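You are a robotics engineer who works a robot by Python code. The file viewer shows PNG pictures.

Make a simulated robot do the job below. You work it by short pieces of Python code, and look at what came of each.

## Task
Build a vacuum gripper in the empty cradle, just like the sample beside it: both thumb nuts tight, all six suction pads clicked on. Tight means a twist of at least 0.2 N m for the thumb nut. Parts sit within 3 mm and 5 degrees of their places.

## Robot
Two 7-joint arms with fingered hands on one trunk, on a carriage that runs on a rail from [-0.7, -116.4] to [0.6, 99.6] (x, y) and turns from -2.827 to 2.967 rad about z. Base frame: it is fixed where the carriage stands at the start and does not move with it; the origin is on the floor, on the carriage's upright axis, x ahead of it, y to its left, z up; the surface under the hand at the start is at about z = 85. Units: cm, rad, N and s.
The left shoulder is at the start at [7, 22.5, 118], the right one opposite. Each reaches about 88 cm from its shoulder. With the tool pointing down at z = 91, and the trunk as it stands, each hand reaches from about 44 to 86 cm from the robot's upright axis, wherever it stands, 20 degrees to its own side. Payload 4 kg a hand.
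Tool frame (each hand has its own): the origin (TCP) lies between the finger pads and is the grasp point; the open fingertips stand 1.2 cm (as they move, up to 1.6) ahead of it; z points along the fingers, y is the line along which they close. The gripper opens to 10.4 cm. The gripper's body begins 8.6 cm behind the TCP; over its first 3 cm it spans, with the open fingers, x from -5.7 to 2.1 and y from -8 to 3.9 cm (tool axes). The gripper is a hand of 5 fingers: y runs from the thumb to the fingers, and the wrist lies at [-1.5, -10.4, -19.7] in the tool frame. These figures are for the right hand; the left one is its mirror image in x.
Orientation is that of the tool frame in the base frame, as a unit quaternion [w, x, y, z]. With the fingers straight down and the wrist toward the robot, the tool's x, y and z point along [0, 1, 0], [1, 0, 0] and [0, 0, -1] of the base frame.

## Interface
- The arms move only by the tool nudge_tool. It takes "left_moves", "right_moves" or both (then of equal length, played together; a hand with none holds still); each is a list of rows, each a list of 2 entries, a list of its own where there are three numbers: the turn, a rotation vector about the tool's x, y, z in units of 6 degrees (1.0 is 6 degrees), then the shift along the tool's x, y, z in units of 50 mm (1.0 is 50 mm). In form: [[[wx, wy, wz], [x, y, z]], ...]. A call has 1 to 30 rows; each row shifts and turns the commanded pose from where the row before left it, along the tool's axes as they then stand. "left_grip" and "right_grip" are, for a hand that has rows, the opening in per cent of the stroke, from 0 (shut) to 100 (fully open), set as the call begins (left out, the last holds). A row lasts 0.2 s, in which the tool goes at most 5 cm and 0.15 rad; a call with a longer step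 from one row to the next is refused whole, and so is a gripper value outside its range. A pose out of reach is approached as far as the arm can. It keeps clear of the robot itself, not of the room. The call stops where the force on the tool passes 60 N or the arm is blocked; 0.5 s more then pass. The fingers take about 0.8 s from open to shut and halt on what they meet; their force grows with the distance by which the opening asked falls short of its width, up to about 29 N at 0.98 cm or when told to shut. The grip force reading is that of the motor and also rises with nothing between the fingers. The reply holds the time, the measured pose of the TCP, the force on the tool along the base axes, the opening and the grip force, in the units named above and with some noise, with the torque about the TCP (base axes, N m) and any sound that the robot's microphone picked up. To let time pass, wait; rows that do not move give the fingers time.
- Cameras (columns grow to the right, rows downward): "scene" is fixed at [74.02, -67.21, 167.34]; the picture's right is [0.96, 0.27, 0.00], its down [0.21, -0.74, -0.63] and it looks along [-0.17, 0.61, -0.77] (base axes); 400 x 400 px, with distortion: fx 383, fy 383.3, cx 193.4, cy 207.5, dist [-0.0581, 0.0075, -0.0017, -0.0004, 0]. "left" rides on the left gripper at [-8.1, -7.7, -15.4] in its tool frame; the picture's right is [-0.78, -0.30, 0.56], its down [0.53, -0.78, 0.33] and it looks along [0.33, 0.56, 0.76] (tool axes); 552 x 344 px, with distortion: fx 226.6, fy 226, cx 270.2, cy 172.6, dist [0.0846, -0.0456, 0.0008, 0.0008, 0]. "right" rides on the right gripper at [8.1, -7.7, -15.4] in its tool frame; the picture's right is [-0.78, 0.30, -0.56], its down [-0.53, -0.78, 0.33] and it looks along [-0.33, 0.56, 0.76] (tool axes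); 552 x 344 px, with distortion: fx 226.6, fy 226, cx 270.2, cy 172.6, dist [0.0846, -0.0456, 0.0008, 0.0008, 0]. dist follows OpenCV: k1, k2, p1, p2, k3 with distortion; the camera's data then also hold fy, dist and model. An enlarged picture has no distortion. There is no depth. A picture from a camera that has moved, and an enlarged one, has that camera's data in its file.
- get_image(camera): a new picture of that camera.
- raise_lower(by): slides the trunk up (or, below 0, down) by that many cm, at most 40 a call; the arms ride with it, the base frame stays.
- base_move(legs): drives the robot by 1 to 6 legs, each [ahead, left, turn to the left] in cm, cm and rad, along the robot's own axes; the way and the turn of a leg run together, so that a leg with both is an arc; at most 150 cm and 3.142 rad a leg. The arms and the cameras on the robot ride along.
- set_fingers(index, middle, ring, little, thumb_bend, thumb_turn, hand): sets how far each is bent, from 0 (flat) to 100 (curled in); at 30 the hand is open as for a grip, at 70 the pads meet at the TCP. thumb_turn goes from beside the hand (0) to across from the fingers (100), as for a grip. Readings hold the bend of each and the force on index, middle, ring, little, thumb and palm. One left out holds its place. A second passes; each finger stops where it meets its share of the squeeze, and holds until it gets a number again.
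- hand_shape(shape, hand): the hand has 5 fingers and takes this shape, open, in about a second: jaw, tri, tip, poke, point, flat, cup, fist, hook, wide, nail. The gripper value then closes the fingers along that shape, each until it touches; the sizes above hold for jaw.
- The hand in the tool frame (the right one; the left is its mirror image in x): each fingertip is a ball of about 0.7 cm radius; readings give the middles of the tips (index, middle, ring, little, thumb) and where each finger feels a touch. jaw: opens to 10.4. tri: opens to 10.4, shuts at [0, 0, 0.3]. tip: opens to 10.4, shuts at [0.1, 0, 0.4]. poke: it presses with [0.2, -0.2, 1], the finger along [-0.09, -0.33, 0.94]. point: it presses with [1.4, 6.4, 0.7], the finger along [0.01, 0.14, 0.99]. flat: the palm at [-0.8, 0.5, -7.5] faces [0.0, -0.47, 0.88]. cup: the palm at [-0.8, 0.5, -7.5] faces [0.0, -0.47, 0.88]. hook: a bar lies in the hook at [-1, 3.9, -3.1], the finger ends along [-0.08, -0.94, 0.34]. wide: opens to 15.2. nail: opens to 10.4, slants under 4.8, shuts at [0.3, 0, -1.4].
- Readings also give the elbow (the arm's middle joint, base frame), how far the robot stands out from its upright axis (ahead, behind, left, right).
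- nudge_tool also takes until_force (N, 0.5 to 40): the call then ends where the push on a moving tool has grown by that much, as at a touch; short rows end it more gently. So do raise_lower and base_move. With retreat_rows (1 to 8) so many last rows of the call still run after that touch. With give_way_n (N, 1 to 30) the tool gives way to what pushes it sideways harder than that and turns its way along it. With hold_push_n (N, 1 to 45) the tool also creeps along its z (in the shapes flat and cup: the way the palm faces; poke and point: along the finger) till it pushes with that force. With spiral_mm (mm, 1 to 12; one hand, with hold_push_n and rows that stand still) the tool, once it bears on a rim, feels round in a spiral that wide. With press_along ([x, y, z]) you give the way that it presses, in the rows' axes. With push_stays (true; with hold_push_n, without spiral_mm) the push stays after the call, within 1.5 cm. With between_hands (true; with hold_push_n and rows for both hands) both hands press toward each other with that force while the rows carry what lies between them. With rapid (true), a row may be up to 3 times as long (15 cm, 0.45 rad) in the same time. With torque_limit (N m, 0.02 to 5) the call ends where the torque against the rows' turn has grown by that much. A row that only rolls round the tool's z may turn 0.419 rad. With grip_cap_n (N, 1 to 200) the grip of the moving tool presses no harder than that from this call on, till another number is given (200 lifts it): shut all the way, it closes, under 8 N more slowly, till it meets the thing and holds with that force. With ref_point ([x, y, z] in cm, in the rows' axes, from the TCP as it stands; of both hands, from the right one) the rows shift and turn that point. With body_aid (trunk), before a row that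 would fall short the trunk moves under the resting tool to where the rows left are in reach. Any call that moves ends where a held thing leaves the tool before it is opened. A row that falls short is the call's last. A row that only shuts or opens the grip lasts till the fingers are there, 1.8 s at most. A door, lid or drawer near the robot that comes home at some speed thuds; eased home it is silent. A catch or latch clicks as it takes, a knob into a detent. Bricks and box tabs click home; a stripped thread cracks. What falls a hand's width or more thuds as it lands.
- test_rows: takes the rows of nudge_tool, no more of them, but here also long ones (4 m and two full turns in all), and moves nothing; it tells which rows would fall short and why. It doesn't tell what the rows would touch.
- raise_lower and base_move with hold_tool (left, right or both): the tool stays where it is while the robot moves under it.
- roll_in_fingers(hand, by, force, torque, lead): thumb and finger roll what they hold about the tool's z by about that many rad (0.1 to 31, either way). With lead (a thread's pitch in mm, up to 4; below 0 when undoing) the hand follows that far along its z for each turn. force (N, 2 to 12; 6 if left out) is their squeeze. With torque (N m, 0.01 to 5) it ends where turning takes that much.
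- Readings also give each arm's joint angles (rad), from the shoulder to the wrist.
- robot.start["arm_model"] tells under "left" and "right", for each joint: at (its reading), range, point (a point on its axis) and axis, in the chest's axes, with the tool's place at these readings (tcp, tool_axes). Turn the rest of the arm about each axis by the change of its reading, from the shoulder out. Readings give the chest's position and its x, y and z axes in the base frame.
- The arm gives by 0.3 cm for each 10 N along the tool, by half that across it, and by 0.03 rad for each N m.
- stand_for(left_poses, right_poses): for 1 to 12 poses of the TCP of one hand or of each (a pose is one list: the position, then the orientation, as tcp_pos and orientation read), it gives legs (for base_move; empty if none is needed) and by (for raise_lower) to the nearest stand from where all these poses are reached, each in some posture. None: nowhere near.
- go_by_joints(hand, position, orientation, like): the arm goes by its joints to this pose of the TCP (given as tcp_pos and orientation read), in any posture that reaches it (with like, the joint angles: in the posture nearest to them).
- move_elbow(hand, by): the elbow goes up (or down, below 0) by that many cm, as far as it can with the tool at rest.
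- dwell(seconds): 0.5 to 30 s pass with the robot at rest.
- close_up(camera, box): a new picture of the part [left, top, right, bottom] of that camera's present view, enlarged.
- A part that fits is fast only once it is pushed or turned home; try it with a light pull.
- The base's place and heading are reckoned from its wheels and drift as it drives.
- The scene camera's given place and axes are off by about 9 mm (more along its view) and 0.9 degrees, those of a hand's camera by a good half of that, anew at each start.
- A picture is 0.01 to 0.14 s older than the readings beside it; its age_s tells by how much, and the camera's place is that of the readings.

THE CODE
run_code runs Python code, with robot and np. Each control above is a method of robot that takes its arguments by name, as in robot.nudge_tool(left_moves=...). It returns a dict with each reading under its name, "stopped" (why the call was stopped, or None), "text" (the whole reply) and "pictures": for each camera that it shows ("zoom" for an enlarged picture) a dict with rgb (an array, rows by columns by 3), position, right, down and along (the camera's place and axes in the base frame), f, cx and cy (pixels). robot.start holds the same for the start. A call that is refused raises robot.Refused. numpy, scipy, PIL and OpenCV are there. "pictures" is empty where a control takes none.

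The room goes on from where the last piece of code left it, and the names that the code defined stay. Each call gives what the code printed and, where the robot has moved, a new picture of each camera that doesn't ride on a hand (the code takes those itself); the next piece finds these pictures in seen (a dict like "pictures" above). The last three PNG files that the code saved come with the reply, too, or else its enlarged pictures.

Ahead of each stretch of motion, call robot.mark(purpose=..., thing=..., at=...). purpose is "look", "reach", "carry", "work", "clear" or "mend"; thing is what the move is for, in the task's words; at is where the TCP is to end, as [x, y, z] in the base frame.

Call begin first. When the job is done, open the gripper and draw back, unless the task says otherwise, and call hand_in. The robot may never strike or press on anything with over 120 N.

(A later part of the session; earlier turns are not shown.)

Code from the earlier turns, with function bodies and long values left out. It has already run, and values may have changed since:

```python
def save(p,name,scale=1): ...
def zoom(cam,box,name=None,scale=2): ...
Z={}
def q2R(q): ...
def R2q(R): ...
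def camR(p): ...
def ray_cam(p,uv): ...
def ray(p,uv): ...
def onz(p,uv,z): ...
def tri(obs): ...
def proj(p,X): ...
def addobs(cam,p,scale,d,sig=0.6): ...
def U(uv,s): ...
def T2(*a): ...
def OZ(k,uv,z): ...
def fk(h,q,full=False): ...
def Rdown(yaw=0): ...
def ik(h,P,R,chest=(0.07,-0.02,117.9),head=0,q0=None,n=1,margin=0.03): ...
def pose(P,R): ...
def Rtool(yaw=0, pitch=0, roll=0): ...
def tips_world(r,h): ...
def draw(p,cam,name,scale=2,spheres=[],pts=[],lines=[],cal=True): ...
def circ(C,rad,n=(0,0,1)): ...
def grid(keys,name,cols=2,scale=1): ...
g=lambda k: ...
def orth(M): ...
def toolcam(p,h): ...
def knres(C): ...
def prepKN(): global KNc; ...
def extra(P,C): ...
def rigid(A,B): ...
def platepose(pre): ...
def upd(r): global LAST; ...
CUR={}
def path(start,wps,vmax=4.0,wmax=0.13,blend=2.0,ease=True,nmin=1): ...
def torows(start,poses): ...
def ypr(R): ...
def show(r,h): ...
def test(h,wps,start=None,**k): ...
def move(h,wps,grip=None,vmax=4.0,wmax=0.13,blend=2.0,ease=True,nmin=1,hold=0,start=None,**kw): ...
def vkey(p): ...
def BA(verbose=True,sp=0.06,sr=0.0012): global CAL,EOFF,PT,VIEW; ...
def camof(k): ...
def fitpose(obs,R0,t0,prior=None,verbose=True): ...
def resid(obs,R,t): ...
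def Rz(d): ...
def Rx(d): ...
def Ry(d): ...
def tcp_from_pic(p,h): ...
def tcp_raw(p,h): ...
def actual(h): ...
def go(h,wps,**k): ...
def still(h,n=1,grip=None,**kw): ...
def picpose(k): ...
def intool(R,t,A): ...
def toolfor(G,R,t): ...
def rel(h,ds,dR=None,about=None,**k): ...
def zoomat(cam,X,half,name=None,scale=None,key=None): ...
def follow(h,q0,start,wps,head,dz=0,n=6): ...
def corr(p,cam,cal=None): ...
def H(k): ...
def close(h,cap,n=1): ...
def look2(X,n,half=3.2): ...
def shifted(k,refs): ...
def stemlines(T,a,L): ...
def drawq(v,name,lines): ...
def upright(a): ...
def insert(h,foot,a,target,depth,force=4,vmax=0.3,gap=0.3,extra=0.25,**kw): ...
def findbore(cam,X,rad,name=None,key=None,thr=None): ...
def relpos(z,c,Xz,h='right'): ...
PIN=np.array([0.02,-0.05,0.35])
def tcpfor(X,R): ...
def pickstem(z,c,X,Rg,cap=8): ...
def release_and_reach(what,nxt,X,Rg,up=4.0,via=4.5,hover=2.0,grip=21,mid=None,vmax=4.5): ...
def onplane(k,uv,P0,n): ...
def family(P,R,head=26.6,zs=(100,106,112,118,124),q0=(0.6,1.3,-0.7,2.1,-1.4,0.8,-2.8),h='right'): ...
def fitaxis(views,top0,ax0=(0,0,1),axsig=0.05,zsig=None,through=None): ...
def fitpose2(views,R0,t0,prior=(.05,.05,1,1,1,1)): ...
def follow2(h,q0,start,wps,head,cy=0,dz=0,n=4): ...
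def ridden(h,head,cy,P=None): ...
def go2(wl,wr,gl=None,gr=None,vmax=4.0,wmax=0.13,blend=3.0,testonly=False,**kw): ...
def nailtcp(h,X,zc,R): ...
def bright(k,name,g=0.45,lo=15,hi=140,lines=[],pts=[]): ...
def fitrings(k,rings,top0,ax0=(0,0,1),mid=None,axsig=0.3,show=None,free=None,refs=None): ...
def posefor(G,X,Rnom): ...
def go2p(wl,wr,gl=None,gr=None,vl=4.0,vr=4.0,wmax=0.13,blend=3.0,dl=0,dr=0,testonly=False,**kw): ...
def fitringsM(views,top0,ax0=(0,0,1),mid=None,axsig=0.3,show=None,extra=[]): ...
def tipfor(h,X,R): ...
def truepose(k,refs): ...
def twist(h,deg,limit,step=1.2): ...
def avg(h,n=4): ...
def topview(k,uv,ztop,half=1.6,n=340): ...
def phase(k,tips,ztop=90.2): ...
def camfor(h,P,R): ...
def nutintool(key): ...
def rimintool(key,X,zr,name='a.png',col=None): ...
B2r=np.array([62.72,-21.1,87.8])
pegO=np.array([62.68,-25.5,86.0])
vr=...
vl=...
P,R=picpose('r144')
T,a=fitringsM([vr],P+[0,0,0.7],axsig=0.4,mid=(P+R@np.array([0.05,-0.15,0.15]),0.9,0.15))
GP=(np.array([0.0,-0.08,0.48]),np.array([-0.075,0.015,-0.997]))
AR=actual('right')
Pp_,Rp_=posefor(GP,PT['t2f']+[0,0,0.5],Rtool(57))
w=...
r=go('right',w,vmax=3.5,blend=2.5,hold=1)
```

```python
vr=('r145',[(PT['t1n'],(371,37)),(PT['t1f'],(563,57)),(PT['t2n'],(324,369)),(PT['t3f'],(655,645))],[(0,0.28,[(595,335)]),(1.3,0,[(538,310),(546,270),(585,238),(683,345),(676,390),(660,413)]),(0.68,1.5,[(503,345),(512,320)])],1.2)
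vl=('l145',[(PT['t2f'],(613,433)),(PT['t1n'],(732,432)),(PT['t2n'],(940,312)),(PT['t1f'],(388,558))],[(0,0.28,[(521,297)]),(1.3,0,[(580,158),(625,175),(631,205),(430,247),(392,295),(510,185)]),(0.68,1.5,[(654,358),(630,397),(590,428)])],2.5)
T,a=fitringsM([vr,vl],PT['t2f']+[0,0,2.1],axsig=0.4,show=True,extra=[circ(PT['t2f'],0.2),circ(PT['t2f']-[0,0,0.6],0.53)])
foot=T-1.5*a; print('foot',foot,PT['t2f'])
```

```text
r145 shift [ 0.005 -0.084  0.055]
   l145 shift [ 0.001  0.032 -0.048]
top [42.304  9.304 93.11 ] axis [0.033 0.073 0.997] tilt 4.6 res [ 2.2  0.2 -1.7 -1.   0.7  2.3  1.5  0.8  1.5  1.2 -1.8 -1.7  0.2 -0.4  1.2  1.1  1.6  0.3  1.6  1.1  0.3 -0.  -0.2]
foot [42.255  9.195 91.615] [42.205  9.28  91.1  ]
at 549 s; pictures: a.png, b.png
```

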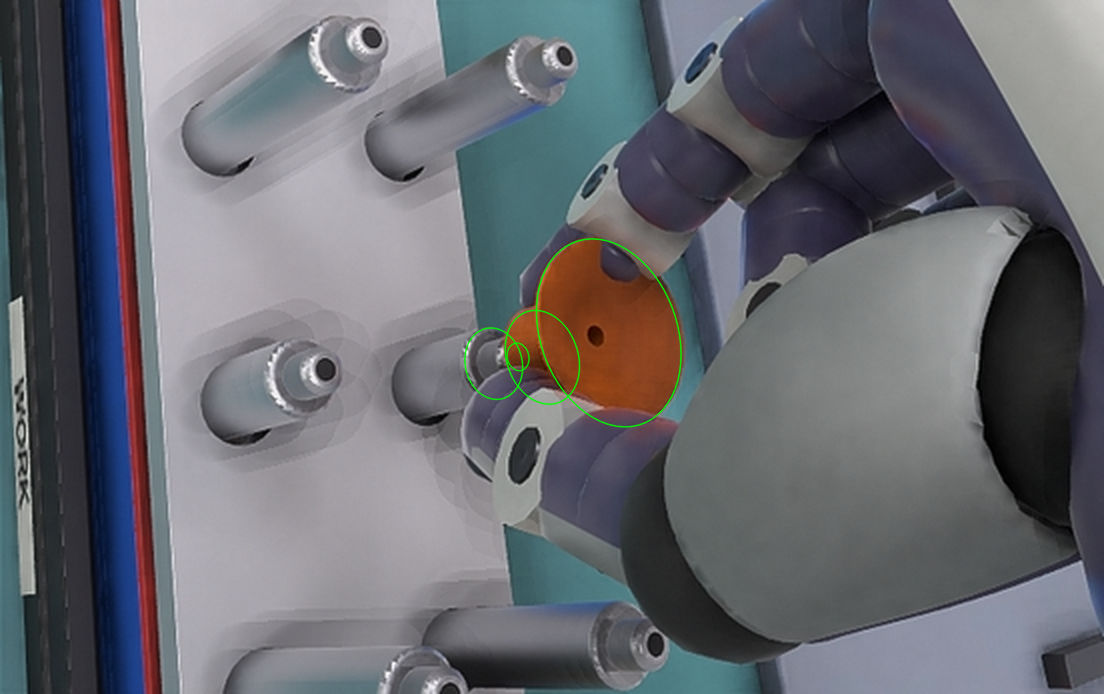

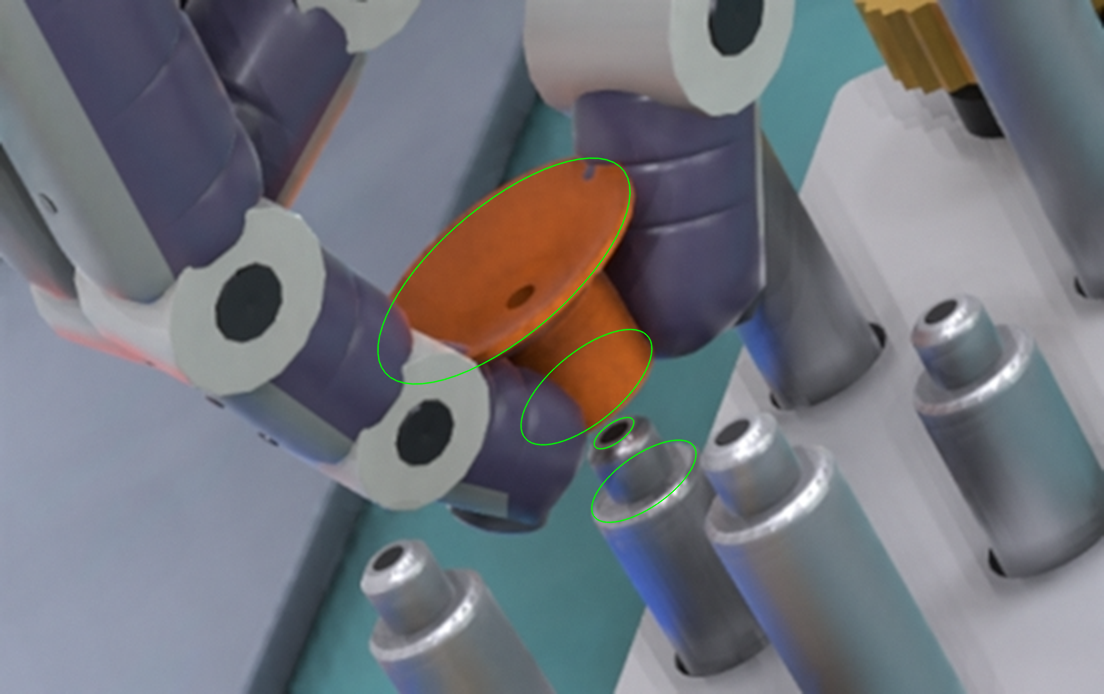

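```python
r=insert('right',foot,a,PT['t2f'],0.6,force=4,vmax=0.15,gap=0.3,extra=0.2)
print(r['text'][r['text'].find('chest axes'):])
z=zoomat('right',PT['t2f']+[0,0,0.5],3.0,'a.png',key='r146'); z=zoomat('left',PT['t2f']+[0,0,1.0],3.6,'b.png',key='l146')
```

```text
right t 551.7 stop stopped in row 10 (right hand): the force on the tool changed by as much as was asked; the commanded pose now lies on the row's line, as far along as the tool got pos [42.16, 9.33, 91.72] ypr [57.2 -5.4 -3.4] F [0.2, 0.5, 0.6] T [0.03, 0.0, 0.0] w 1.26 gf 9.9 ff [7.5, 0.0, 0.0, 0.0, 8.1, 0.0]
   left to the seat 0.56 touch [[0.11, 0.75, 0.05], None, None, None, [-0.01, -0.86, 0.11]] []
chest axes: [[0.9699, 0.2436, 0.0001], [-0.2436, 0.9699, 0.0], [-0.0001, 0.0, 1.0]]
stopped in row 10 (right hand): the force on the tool changed by as much as was asked; the commanded pose now lies on the row's line, as far along as the tool got
at 552 s; pictures: scene, a.png, b.png
```

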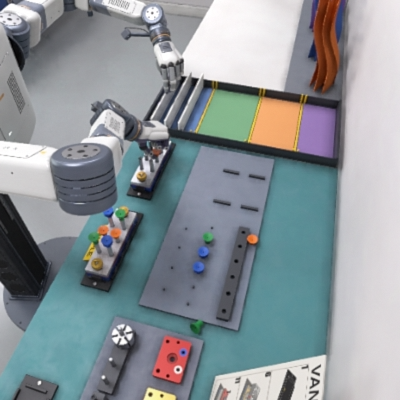

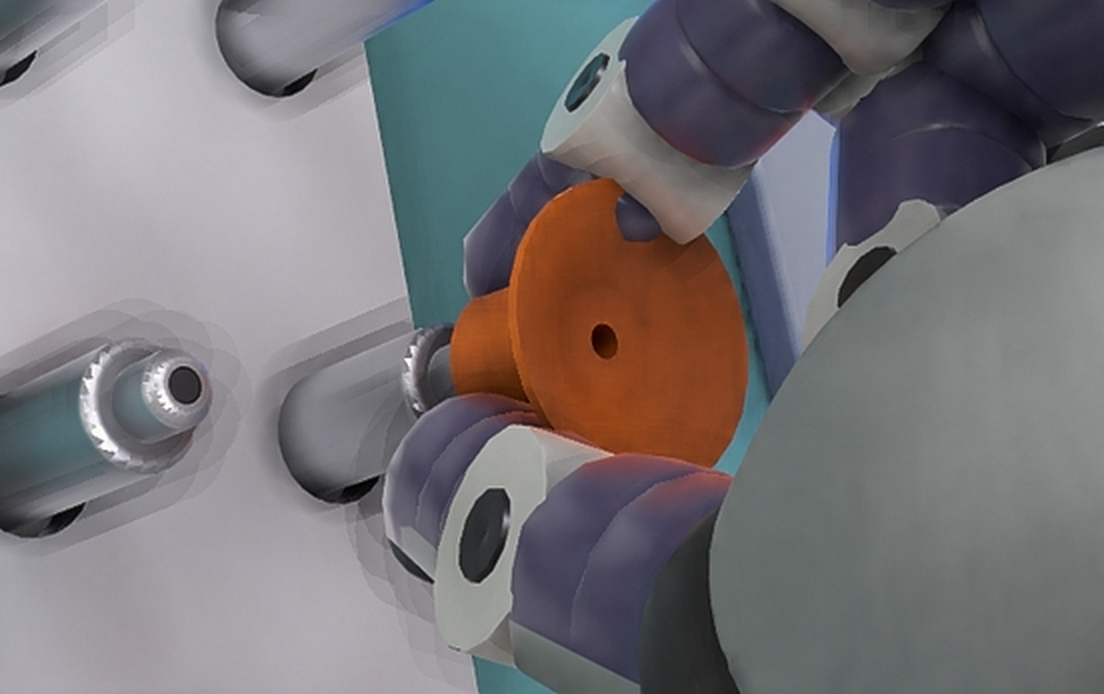

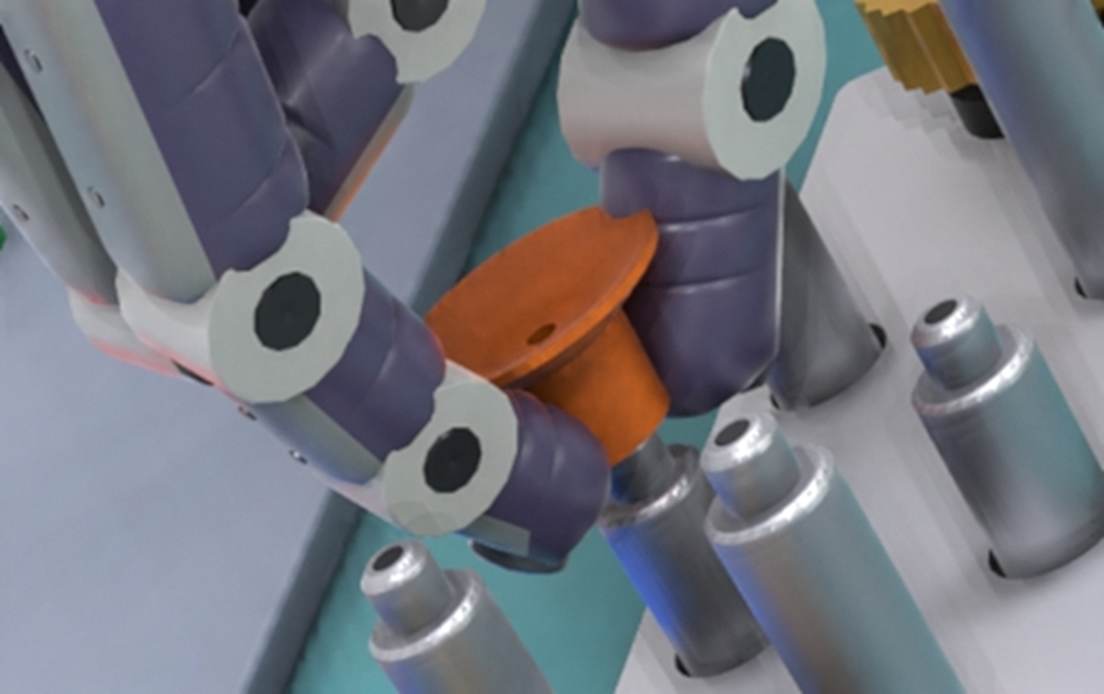

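```python
vr=('r146',[(PT['t2n'],(185,384))],[(0,0.28,[(603,341)]),(1.32,0,[(516,310),(532,222),(605,178),(748,370),(740,420),(716,466)]),(0.68,1.5,[(451,355),(461,315)])],2)
vl=('l146',[(PT['t1n'],(732,432)),(PT['t2n'],(940,312)),(PT['t1f'],(388,558))],[(0,0.28,[(542,334)]),(1.32,0,[(595,207),(657,238),(470,275),(426,318),(540,225)]),(0.68,1.5,[(670,405),(645,440),(610,466)])],2.5)
T,a=fitringsM([vr,vl],PT['t2f']+[0,0,1.6],axsig=0.4,show=True,extra=[circ(PT['t2f'],0.2),circ(PT['t2f']-[0,0,0.6],0.53),circ(PT['t2f']-[0,0,2.55],0.53)])
foot=T-1.5*a; print('foot',foot,PT['t2f'])
```

```text
r146 shift [ 0.166 -0.047  0.1  ]
   l146 shift [ 0.002  0.043 -0.048]
top [42.363  9.182 92.614] axis [ 0.037 -0.009  0.999] tilt 2.2 res [ 3.1 -0.3 -2.2 -1.3  0.   1.9  0.8  0.3  1.   2.  -0.9 -1.6 -0.8  1.   1.3  2.1  1.4  0.7  1.   0.6 -0.1 -0. ]
foot [42.307  9.195 91.115] [42.205  9.28  91.1  ]
at 552 s; pictures: a.png, b.png
```

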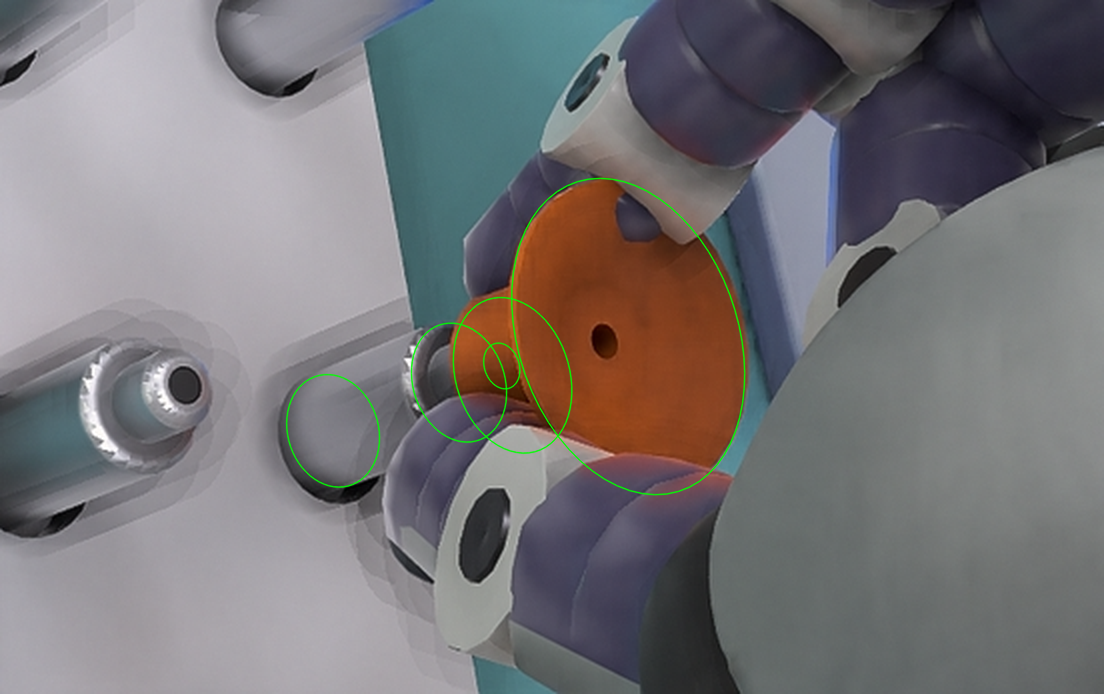

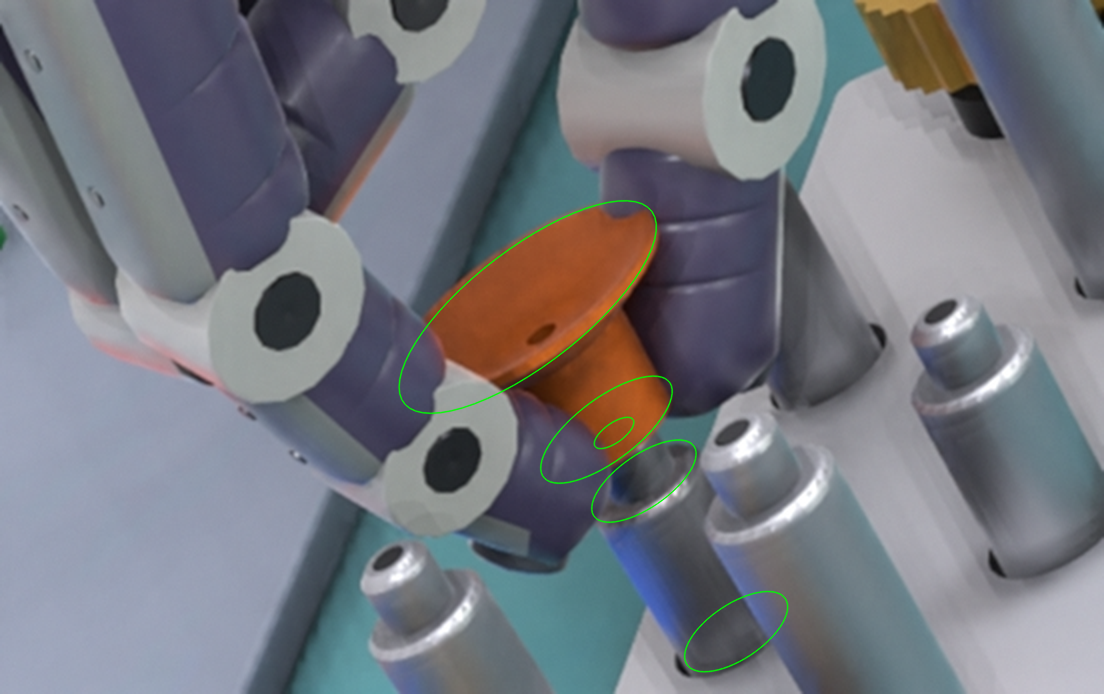

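```python
r=rel('right',[[-0.14,0.06,0.04],[-0.14,0.06,-0.75]],vmax=0.12,blend=0.02,ease=False,until_force=4)
print(r.get('right_touch'),r['text'][r['text'].find('chest axes'):])
z=zoomat('right',PT['t2f']+[0,0,0.5],3.0,'a.png',key='r147'); z=zoomat('left',PT['t2f']+[0,0,1.0],3.6,'b.png',key='l147')
```

```text
right t 553.6 stop None pos [42.12, 9.46, 90.86] ypr [57.  -5.2 -3.5] F [0.2, -0.5, 3.2] T [-0.08, 0.02, 0.01] w 1.32 gf 10.3 ff [8.8, 0.0, 0.0, 0.1, 8.7, 0.0]
   rows 8 err [0.18 0.09 0.03] [-0.13  0.02 -0.18]
[[0.11, 0.77, 0.03], None, None, None, [0.12, -0.73, 0.22]] chest axes: [[0.9699, 0.2435, 0.0002], [-0.2435, 0.9699, 0.0002], [-0.0001, -0.0002, 1.0]]
heard: snap
at 554 s; pictures: scene, a.png, b.png
```

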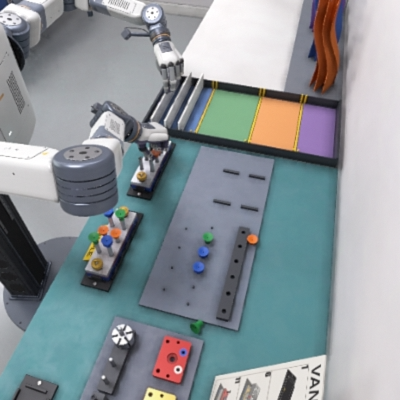

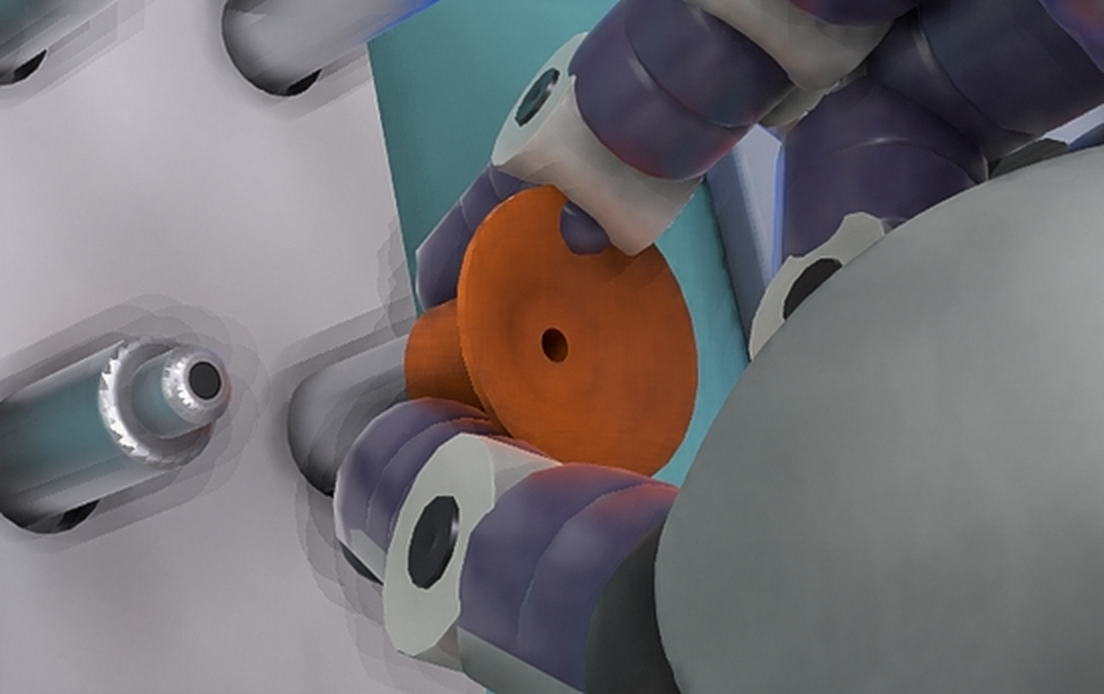

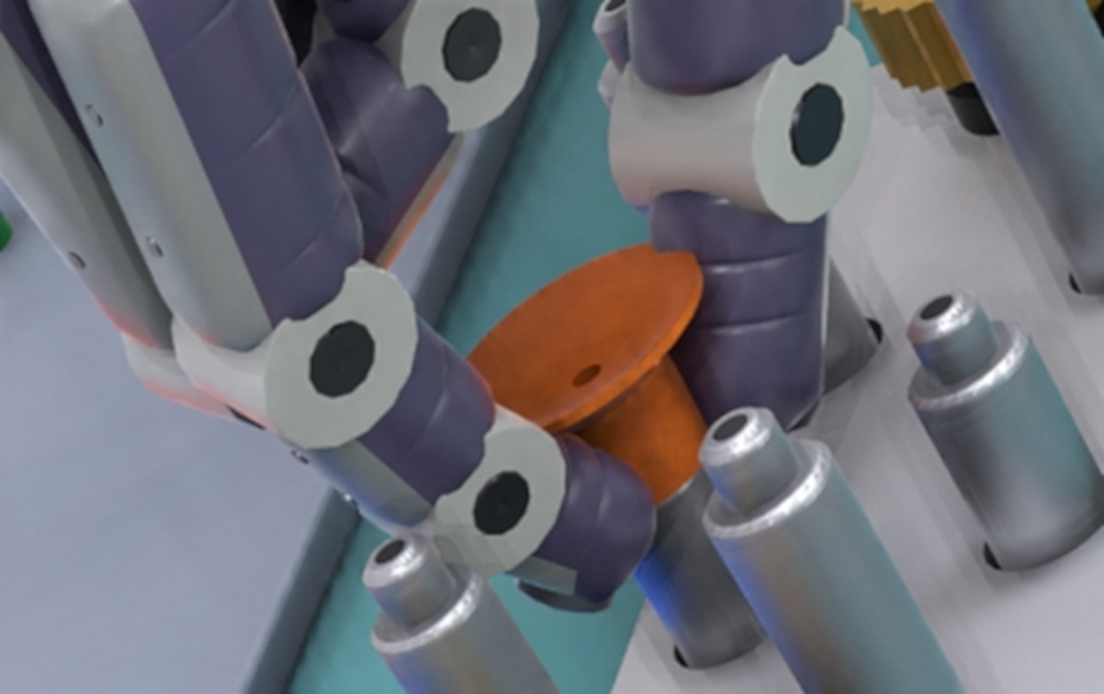

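```python
def heard(r): return [l for l in r['text'].split('\n') if 'heard' in l]
robot.mark(purpose="work",thing="orange suction pad",at=[float(v) for v in CUR['right'][0]+[0,0,0.2]])
r=rel('right',[[0,0,0.2]],vmax=0.1,ease=False,hold=3)
print(r.get('right_mean force'),heard(r),r.get('right_touch'))
z=zoomat('left',PT['t2f']+[0,0,1.0],3.6,'b.png',key='l148')
```

```text
right t 554.7 stop None pos [42.01, 9.45, 91.02] ypr [57.  -5.1 -3.4] F [-0.3, -1.6, -1.7] T [-0.05, 0.04, 0.01] w 1.34 gf 10.1 ff [7.7, 0.0, 0.1, 0.1, 8.6, 0.0]
   rows 5 err [-0.02  0.06 -0.14] [-0.16  0.18 -0.07]
[0.4, -1.15, -0.86] [] [[0.1, 0.79, -0.19], None, None, None, [0.12, -0.81, 0.11]]
at 555 s; pictures: scene, b.png
```

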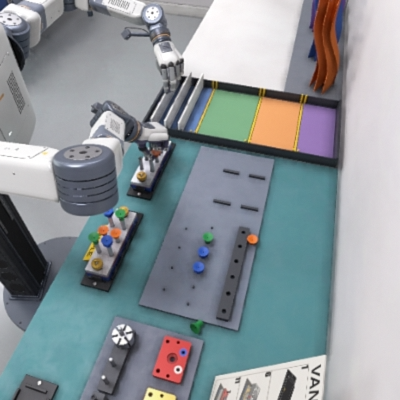

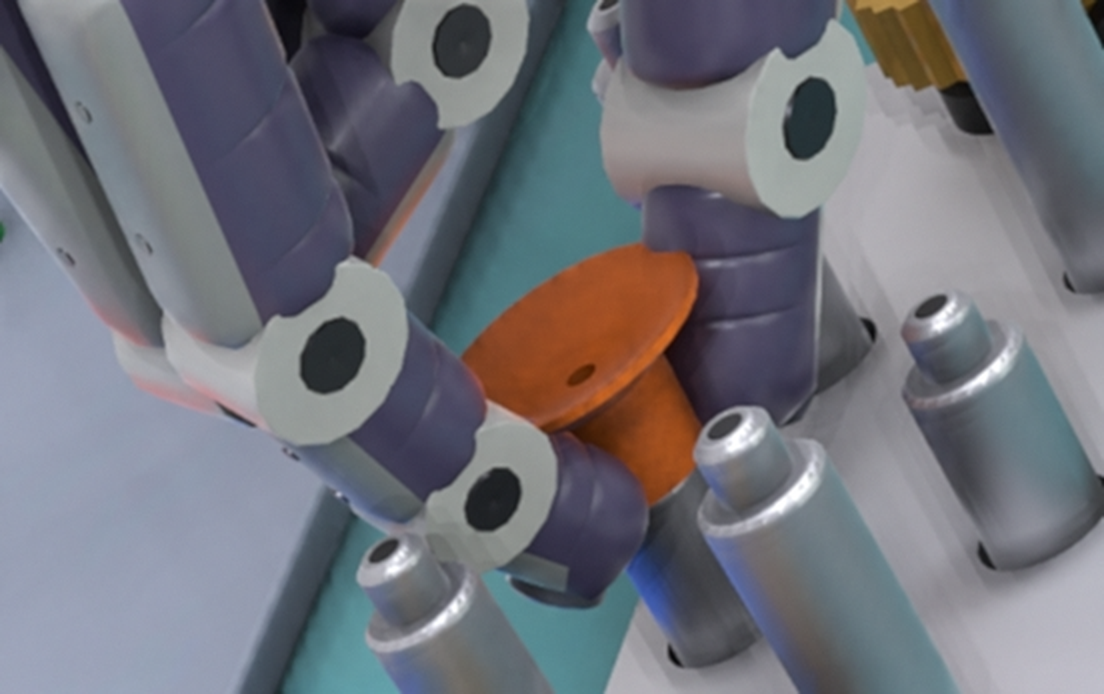

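```python
O1=OZ('s71',(769.5,255.5),87.1)+np.array([0,-0.05,0]); print(O1,PT['O1'])
AR=actual('right')
for yw in [90,80,-90]:
    Rg=Rtool(yw)
    w=[(AR[0]+[0,0,5.0],AR[1]),(np.array([58,0,96.]),Rtool((57+yw)/2)),(tipfor('right',O1+[0,0,4.5],Rg),Rg),(tipfor('right',O1+[0,0,-0.4],Rg),Rg)]
    print(yw,test('right',w).split('\n')[0])
    follow2('right',LAST['right_joint angles'],AR,w,14,-8)
```

```text
[73.65  -9.618 87.1  ] [73.644 -9.543 86.871]
90 right hand would fall short: row 7, 8, 9, 10, 11, 12 (row 7: joint 7 at its end (1 is at the shoulder); short by 2.7 cm and 0.052 rad; another posture of the arm reaches the last pose; with body_aid the robot looks for a place from which the rows are in reach)
   [42.  9. 96.] yaw 57 e 0.0 q [ 1.81  0.34 -1.91  2.11 -2.28  0.98 -1.82] elbow [ 46. -30. 125.]
   [58.  0. 96.] yaw 74 e 2.7 q [ 1.81  0.62 -1.96  1.75 -1.57  0.65 -2.97] elbow [ 44. -39. 124.]
   [ 74. -10.  92.] yaw 90 e 15.4 q [ 1.96  0.54 -2.54  1.6  -1.79  0.06 -2.97] elbow [ 44. -37. 128.]
   [ 74. -10.  87.] yaw 90 e 15.1 q [ 1.86  0.52 -2.54  1.53 -1.84  0.01 -2.97] elbow [ 45. -36. 125.]
80 right hand would fall short: row 7, 8, 9, 10, 11, 12 (row 7: joint 7 at its end (1 is at the shoulder); short by 0.7 cm and 0.017 rad; another posture of the arm reaches the last pose; with body_aid the robot looks for a place from which the rows are in reach)
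   [42.  9. 96.] yaw 57 e 0.0 q [ 1.81  0.34 -1.91  2.11 -2.28  0.98 -1.82] elbow [ 46. -30. 125.]
   [58.  0. 96.] yaw 68 e 0.8 q [ 1.75  0.64 -1.88  1.72 -1.57  0.71 -2.97] elbow [ 44. -40. 122.]
   [ 74. -10.  92.] yaw 80 e 12.7 q [ 1.98  0.53 -2.54  1.57 -1.63  0.11 -2.97] elbow [ 44. -37. 128.]
   [ 74. -10.  87.] yaw 80 e 12.5 q [ 1.87  0.51 -2.54  1.5  -1.68  0.06 -2.97] elbow [ 45. -36. 125.]
-90 right hand would fall short: row 23, 24 (row 23: the arm is stretched; short by 0.9 cm and 0.052 rad; no clear posture reaches the last pose from here; it does with the tool turned by [0.367, -0.367, 0.0] rad about the base axes; with body_aid the robot looks for a place from which the rows are in reach)
   [42.  9. 96.] yaw 57 e 0.0 q [ 1.81  0.34 -1.91  2.11 -2.28  0.98 -1.82] elbow [ 46. -30. 125.]
   [58.  0. 96.] yaw -16 e 0.0 q [ 1.81  0.32 -1.93  1.72 -2.    1.49 -1.16] elbow [ 46. -29. 125.]
   [ 74. -10.  92.] yaw -90 e 0.5 q [ 1.5  -0.15 -1.94  0.12 -1.79  1.76 -1.09] elbow [ 43. -13. 115.]
   [ 74. -10.  87.] yaw -90 e 1.0 q [ 1.42 -0.15 -1.97  0.12 -1.78  1.69 -1.05] elbow [ 43. -14. 112.]
at 555 s; pictures: scene
```

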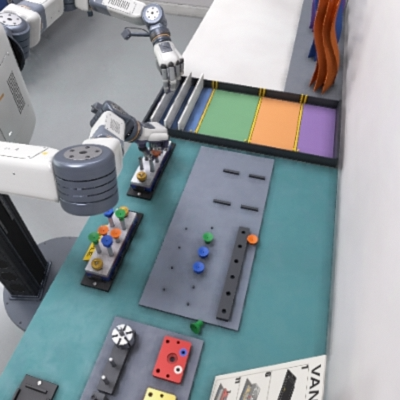

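```python
z=zoomat('scene',(66,-20,86),20,'a.png',key='s74')
z=zoomat('left',(41,9,91),7,'b.png',key='l149')
```

```text
at 555 s; pictures: a.png, b.png
```

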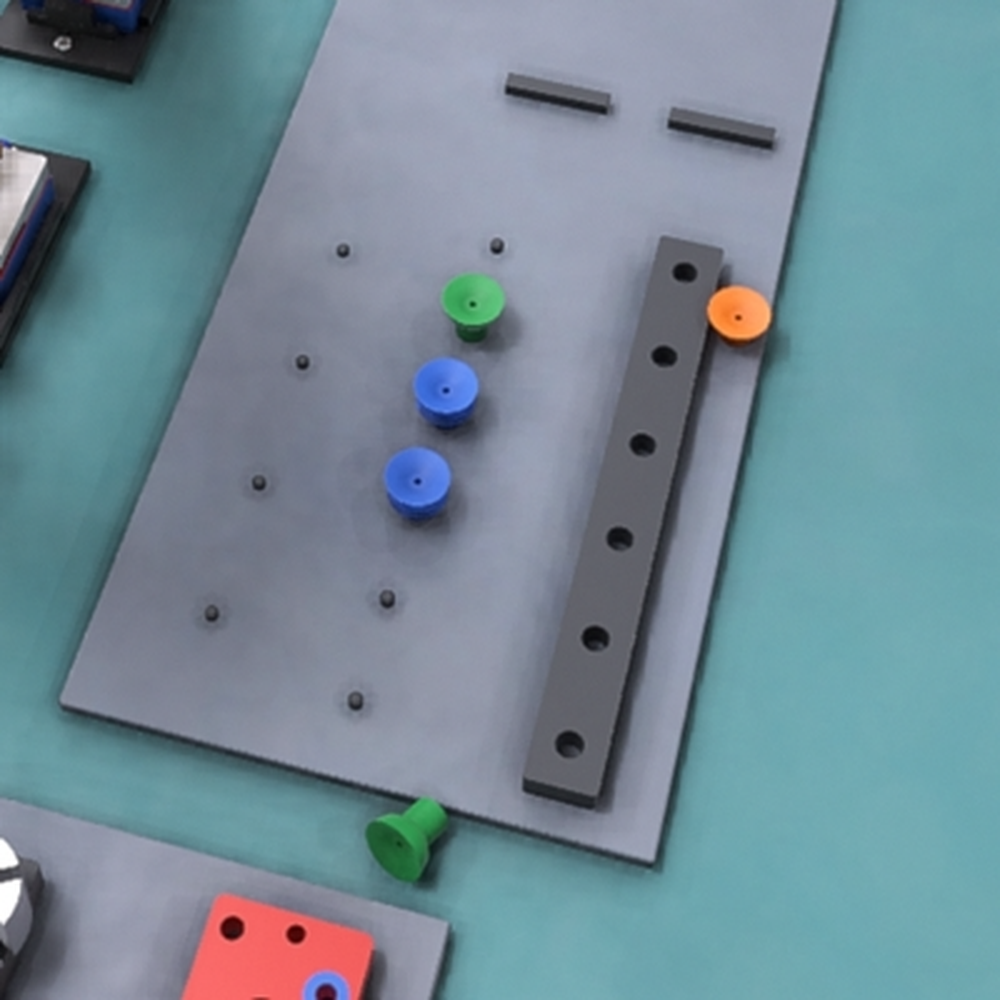

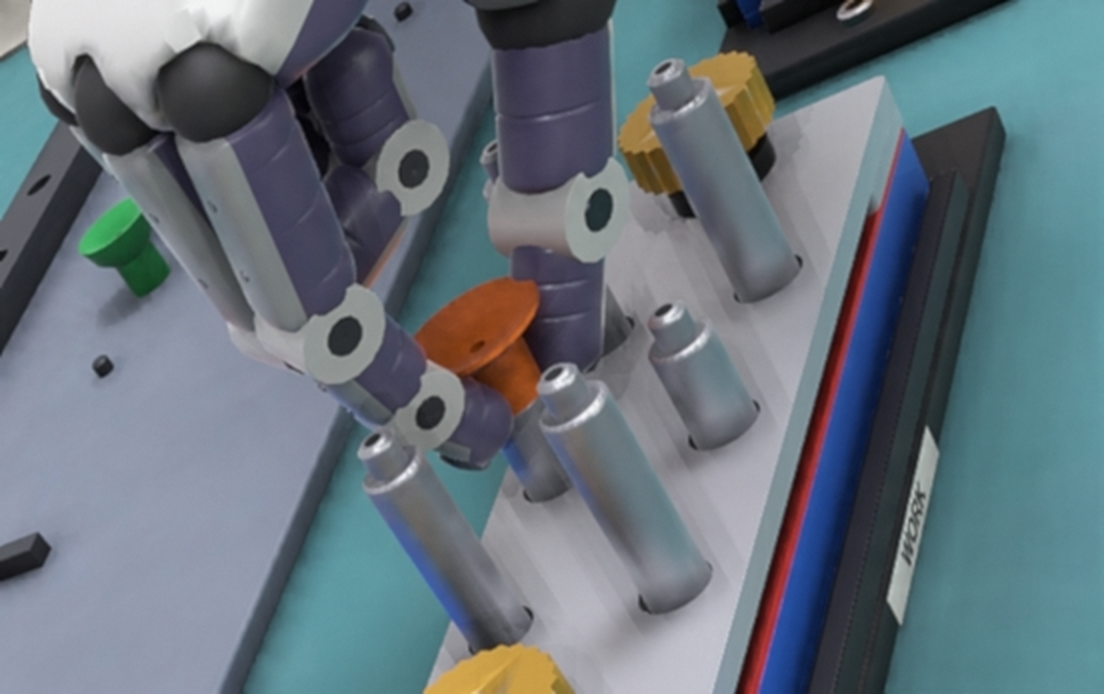

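```python
print(LAST['right_fingertips'],LAST['right_joint angles'],LAST.get('chest position'),[k for k in LAST.keys()])
P,R=CUR['right']
for yaw in [-70,-75,-80,-85,60,65,70,75]:
    Rg=Rtool(yaw); G=tipfor('right',(73.65,-9.6,86.7),Rg)
    wps=[(P+[0,0,6],R),(G+[0,0,8],Rg),(G,Rg)]
    print(yaw,test('right',wps,vmax=6,wmax=0.3)[:330])
print([ (j['at'],j['range']) for j in robot.start['arm_model']['right']['joints']] if 'joints' in robot.start['arm_model']['right'] else robot.start['arm_model']['right'].keys())
```

```text
[[0.09, 0.83, 0.25], [-0.91, -0.18, -5.81], [-2.52, -0.38, -6.52], [-3.77, -0.47, -7.15], [-0.03, -1.36, 0.14]] [1.703, 0.325, -1.965, 2.082, -2.433, 0.963, -1.773] [-0.12, -8.0, 117.83] ['stopped', 'text', 'time_s', 'left_tcp_pos', 'left_orientation', 'left_wrist_force', 'left_mean force', 'left_ft_torque', 'left_width', 'left_gripper_force', 'left_shape', 'left_bend', 'left_finger forces', 'left_fingertips', 'left_joint angles', 'left_elbow', 'right_tcp_pos', 'right_orientation', 'right_wrist_force', 'right_mean force', 'right_ft_torque', 'right_width', 'right_gripper_force', 'right_shape', 'right_bend', 'right_finger forces', 'right_fingertips', 'right_touch', 'right_joint angles', 'right_elbow', "right joints allow a turn about the tool's z of", 'trunk travel left (down, up)', 'robot x, y, heading', 'stands out', 'chest position', 'chest axes', 'pictures']
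-70 every row is in reach
right fingertips at the last pose, as now bent (base frame): [[74.2, -10.3, 86.9], [72.9, -9.7, 93.0], [71.3, -10.0, 93.8], [70.1, -10.4, 94.3], [73.4, -8.3, 87.0]]
-75 every row is in reach
right fingertips at the last pose, as now bent (base frame): [[74.1, -10.3, 86.9], [72.9, -9.6, 93.0], [71.3, -9.8, 93.8], [70.1, -10.1, 94.3], [73.5, -8.3, 87.0]]
-80 every row is in reach
right fingertips at the last pose, as now bent (base frame): [[74.0, -10.3, 86.9], [72.9, -9.5, 93.0], [71.3, -9.6, 93.8], [70.1, -9.7, 94.3], [73.6, -8.3, 87.0]]
-85 right hand would fall short: row 12, 13 (row 12: joint 4 at its end (1 is at the shoulder); short by 1.1 cm and 0.0 rad; the last pose is in reach with the trunk moved by -5.0 cm; with body_aid the robot looks for a place from which the rows are in reach)
right fingertips at the last pose, as now bent (base frame): [[74.0, -10.4
60 right hand would fall short: row 7, 8, 9, 10, 11 (row 7: joint 7 at its end (1 is at the shoulder); short by 2.5 cm and 0.017 rad; another posture of the arm reaches the last pose; with body_aid the robot looks for a place from which the rows are in reach)
right fingertips at the last pose, as now bent (base frame): [[74.2, -8.8
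65 right hand would fall short: row 7, 8, 9, 10, 11 (row 7: joint 7 at its end (1 is at the shoulder); short by 4.7 cm and 0.035 rad; another posture of the arm reaches the last pose; with body_aid the robot looks for a place from which the rows are in reach)
right fingertips at the last pose, as now bent (base frame): [[74.1, -8.7
70 right hand would fall short: row 6, 7, 8, 9, 10, 11 (row 6: joint 7 at its end (1 is at the shoulder); short by 0.7 cm and 0.0 rad; another posture of the arm reaches the last pose; with body_aid the robot looks for a place from which the rows are in reach)
right fingertips at the last pose, as now bent (base frame): [[74.0, -8.
75 right hand would fall short: row 6, 7, 8, 9, 10, 11 (row 6: joint 7 at its end (1 is at the shoulder); short by 2.2 cm and 0.017 rad; another posture of the arm reaches the last pose; with body_aid the robot looks for a place from which the rows are in reach)
right fingertips at the last pose, as now bent (base frame): [[74.0, -
dict_keys(['at', 'range', 'point', 'axis', 'slides', 'tcp', 'tool_axes'])
at 555 s; pictures: scene
```

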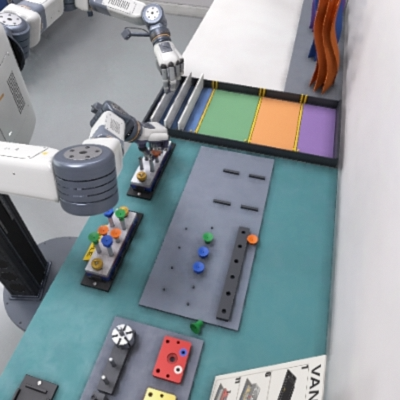

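```python
P,R=actual('right')
robot.mark(purpose='clear',thing='orange suction pad on its stem',at=[float(P[0]),float(P[1]),float(P[2]+6)])
r=still('right',1,grip=31)
RgO=Rtool(-79); G=tipfor('right',(73.7,-9.6,86.7),RgO)
P,R=actual('right')
robot.mark(purpose='reach',thing='second orange suction pad',at=[float(v) for v in G+[0,0,2.2]])
wps=[(P+[0,0,7],R),(G+[0,0,8],RgO),(G+[0,0,2.2],RgO)]
t=test('right',wps,start=(P,R),vmax=4.5,wmax=0.145); print(t[:200])
if t.startswith('every') and abs(r['right_wrist_force'][0])<2:
    r=go('right',wps,vmax=4.5,wmax=0.145,blend=2.0,hold=1)
    print(r['right_fingertips'],r['right_joint angles'])
    rimintool('r150',(73.65,-9.6,87.1),87.1)
    z=zoomat('scene',(73.65,-9.6,87.1),5,'b.png',key='s75')
    z=zoomat('left',(41,9,91),6,'c.png',key='l151')
```

```text
right t 556.1 stop None pos [42.09, 9.54, 91.07] ypr [57.2 -5.4 -3.4] F [0.3, 0.0, -0.4] T [-0.02, 0.01, -0.01] w 3.06 gf 0.0 ff [0.0, 0.0, 0.0, 0.1, 0.1, 0.0]
   tips [[-0.02, 2.22, 0.43], [-0.9, -0.29, -4.91], [-2.53, -0.72, -5.76], [-3.62, -0.78, -6.38], [-0.05, -2.37, 0.36]] touch None mean [0.05, -0.45, -0.31]
every row is in reach
right fingertips at the last pose, as now bent (base frame): [[74.2, -12.0, 89.0], [72.8, -9.6, 94.3], [71.2, -9.5, 95.2], [70.1, -9.6, 95.7], [73.3, -7.4, 89.1]]
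right t 561.1 stop None pos [73.71, -9.62, 89.24] ypr [-78.7  -0.1  -0. ] F [0.4, 0.5, 0.0] T [0.02, 0.02, -0.01] w 3.06 gf 0.0 ff [0.1, 0.0, 0.1, 0.0, 0.0, 0.0]
   rows 23 err [ 0.02  0.03 -0.01] [-0.11 -0.01  0.25]
[[-0.02, 2.22, 0.43], [-0.81, -0.36, -4.73], [-2.49, -0.69, -5.51], [-3.67, -0.78, -6.23], [-0.05, -2.37, 0.36]] [1.497, -0.009, -1.89, 0.433, -1.88, 1.688, -1.068]
pinch centre z 88.99 rim z 87.1
at 561 s; pictures: scene, a.png, b.png, c.png
```

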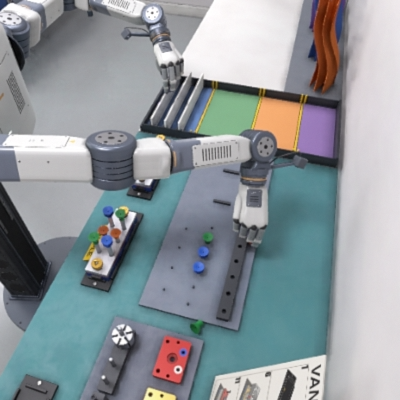

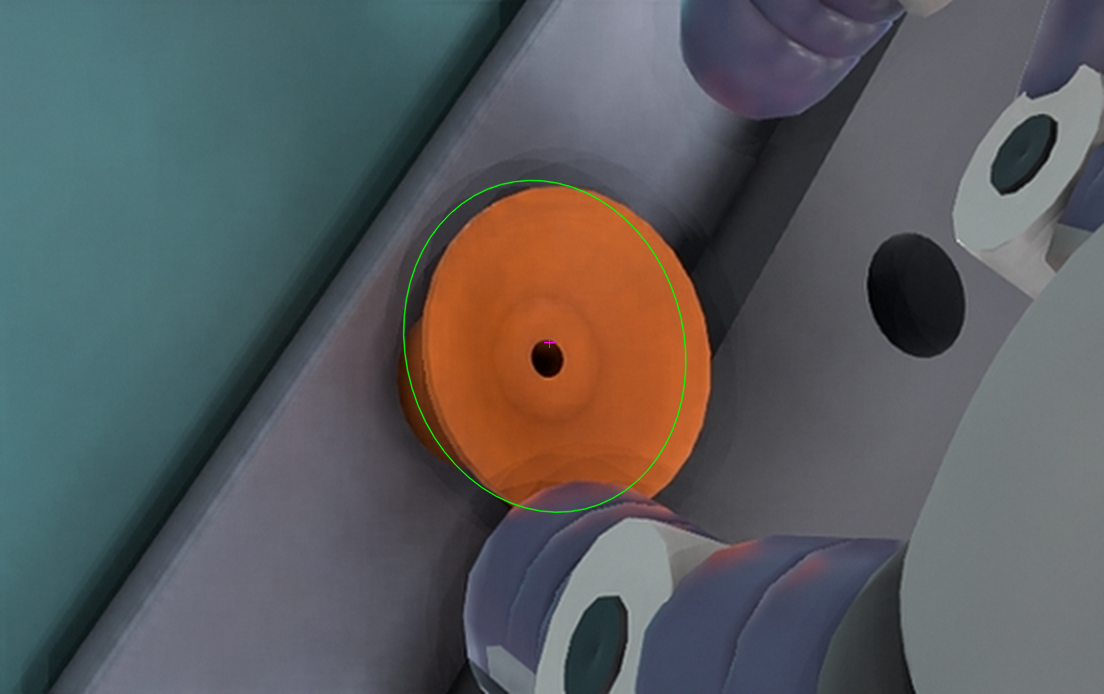

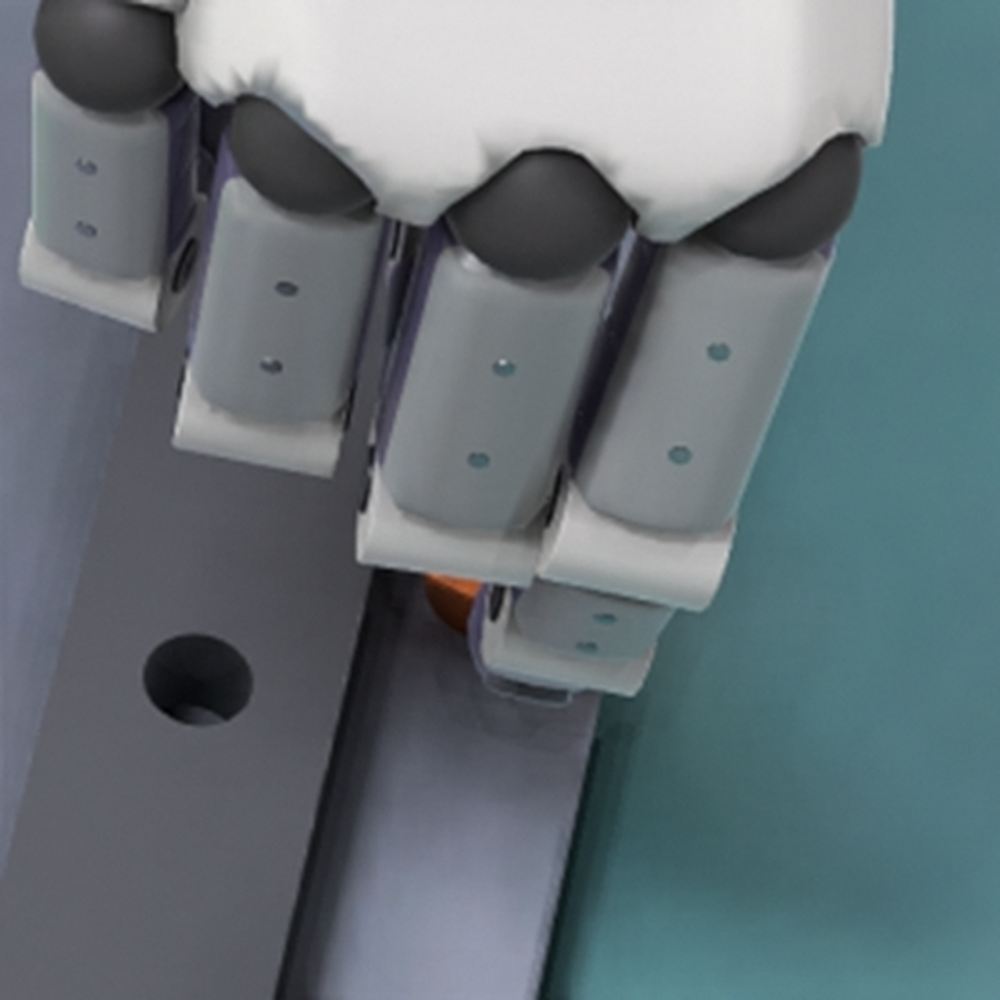

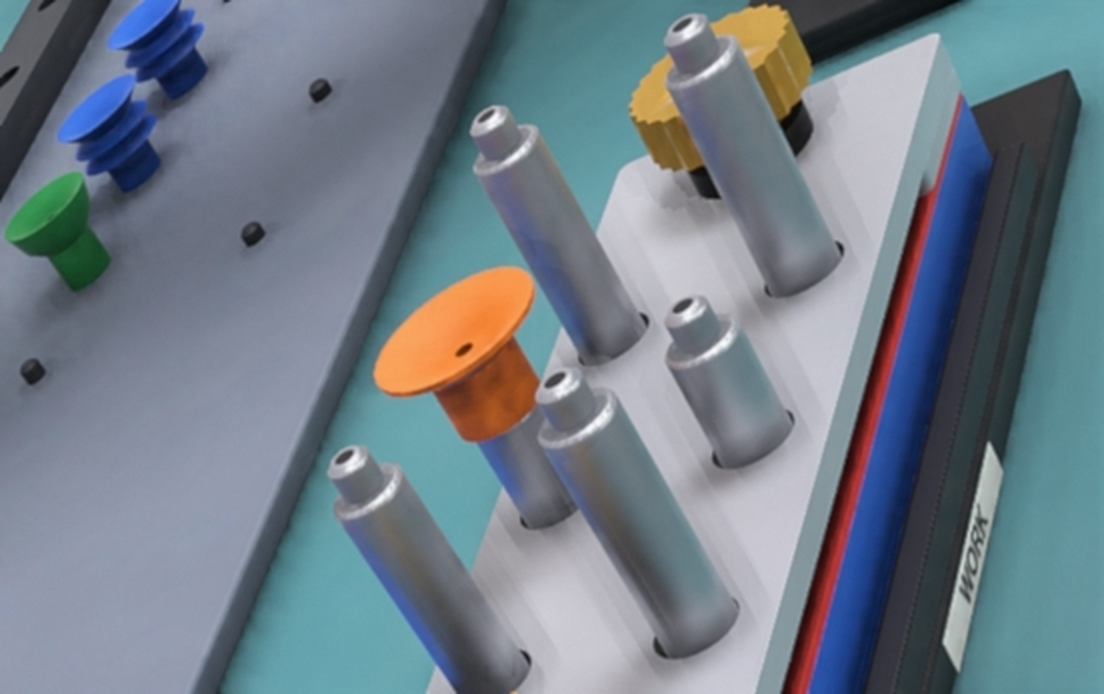

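```python
z=Z['r150']; A=actual('right')
c1=relpos(z,U((549+21,343+7),2),87.1); c2=relpos(z,U((547,358),2),86.82); pc=A[0]+A[1]@PIN
print(c1,c2,pc, A[1].T@(c1-pc), A[1].T@(c2-pc))
for px in [(697,395),(560,615),(850,125)]: print(px,relpos(z,U(px,2),87.0))
```

```text
[73.607 -9.663 87.123] [73.632 -9.623 86.843] [73.779 -9.611 88.97 ] [-0.173  0.013  1.847] [-0.141 -0.022  2.127]
(697, 395) [ 72.413 -10.174  87.023]
(560, 615) [72.529 -7.973 87.023]
(850, 125) [ 72.377 -13.204  87.023]
at 561 s; pictures: none, as the robot has not moved
```

```python
A=actual('right'); pc=A[0]+A[1]@PIN
d=np.array([73.65,-9.66,86.75])-pc
robot.mark(purpose='reach',thing='second orange suction pad',at=[float(v) for v in A[0]+d])
r=rel('right',[d*[1,1,0.35],d],vmax=0.5,until_force=3,blend=0.3)
A=actual('right'); print(A[0]+A[1]@PIN, r.get('right_touch'))
if not r['stopped']:
    r=close('right',10)
    z=zoomat('right',CUR['right'][0],3,'a.png',key='r152')
else:
    z=zoomat('right',CUR['right'][0],3,'a.png',key='r152')
```

```text
right t 563.0 stop None pos [73.61, -9.83, 87.18] ypr [-78.9  -0.1  -0.1] F [1.0, 1.0, 0.7] T [-0.02, 0.0, -0.04] w 3.15 gf 0.1 ff [0.0, 0.0, 0.0, 0.0, 0.6, 0.0]
   rows 7 err [-0.03 -0.12  0.08] [ 0.05 -0.01 -0.02]
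[73.66  -9.793 86.766] [None, None, None, None, [-0.69, -2.69, 0.11]]
right t 564.6 stop None pos [73.61, -9.85, 87.19] ypr [-78.7   0.    0. ] F [0.0, -0.5, -0.4] T [-0.01, -0.01, 0.01] w 1.4 gf 10.2 ff [8.6, 0.0, 0.0, 0.0, 8.2, 0.0]
   tips [[0.11, 1.18, 0.4], [-0.77, -0.32, -5.36], [-2.53, -0.66, -6.12], [-3.55, -0.77, -6.76], [-0.01, -1.53, 0.31]] touch [[0.08, 1.07, -0.26], None, None, None, [0.03, -1.34, -0.49]] mean [0.06, 0.01, -0.31]
at 565 s; pictures: scene, a.png
```

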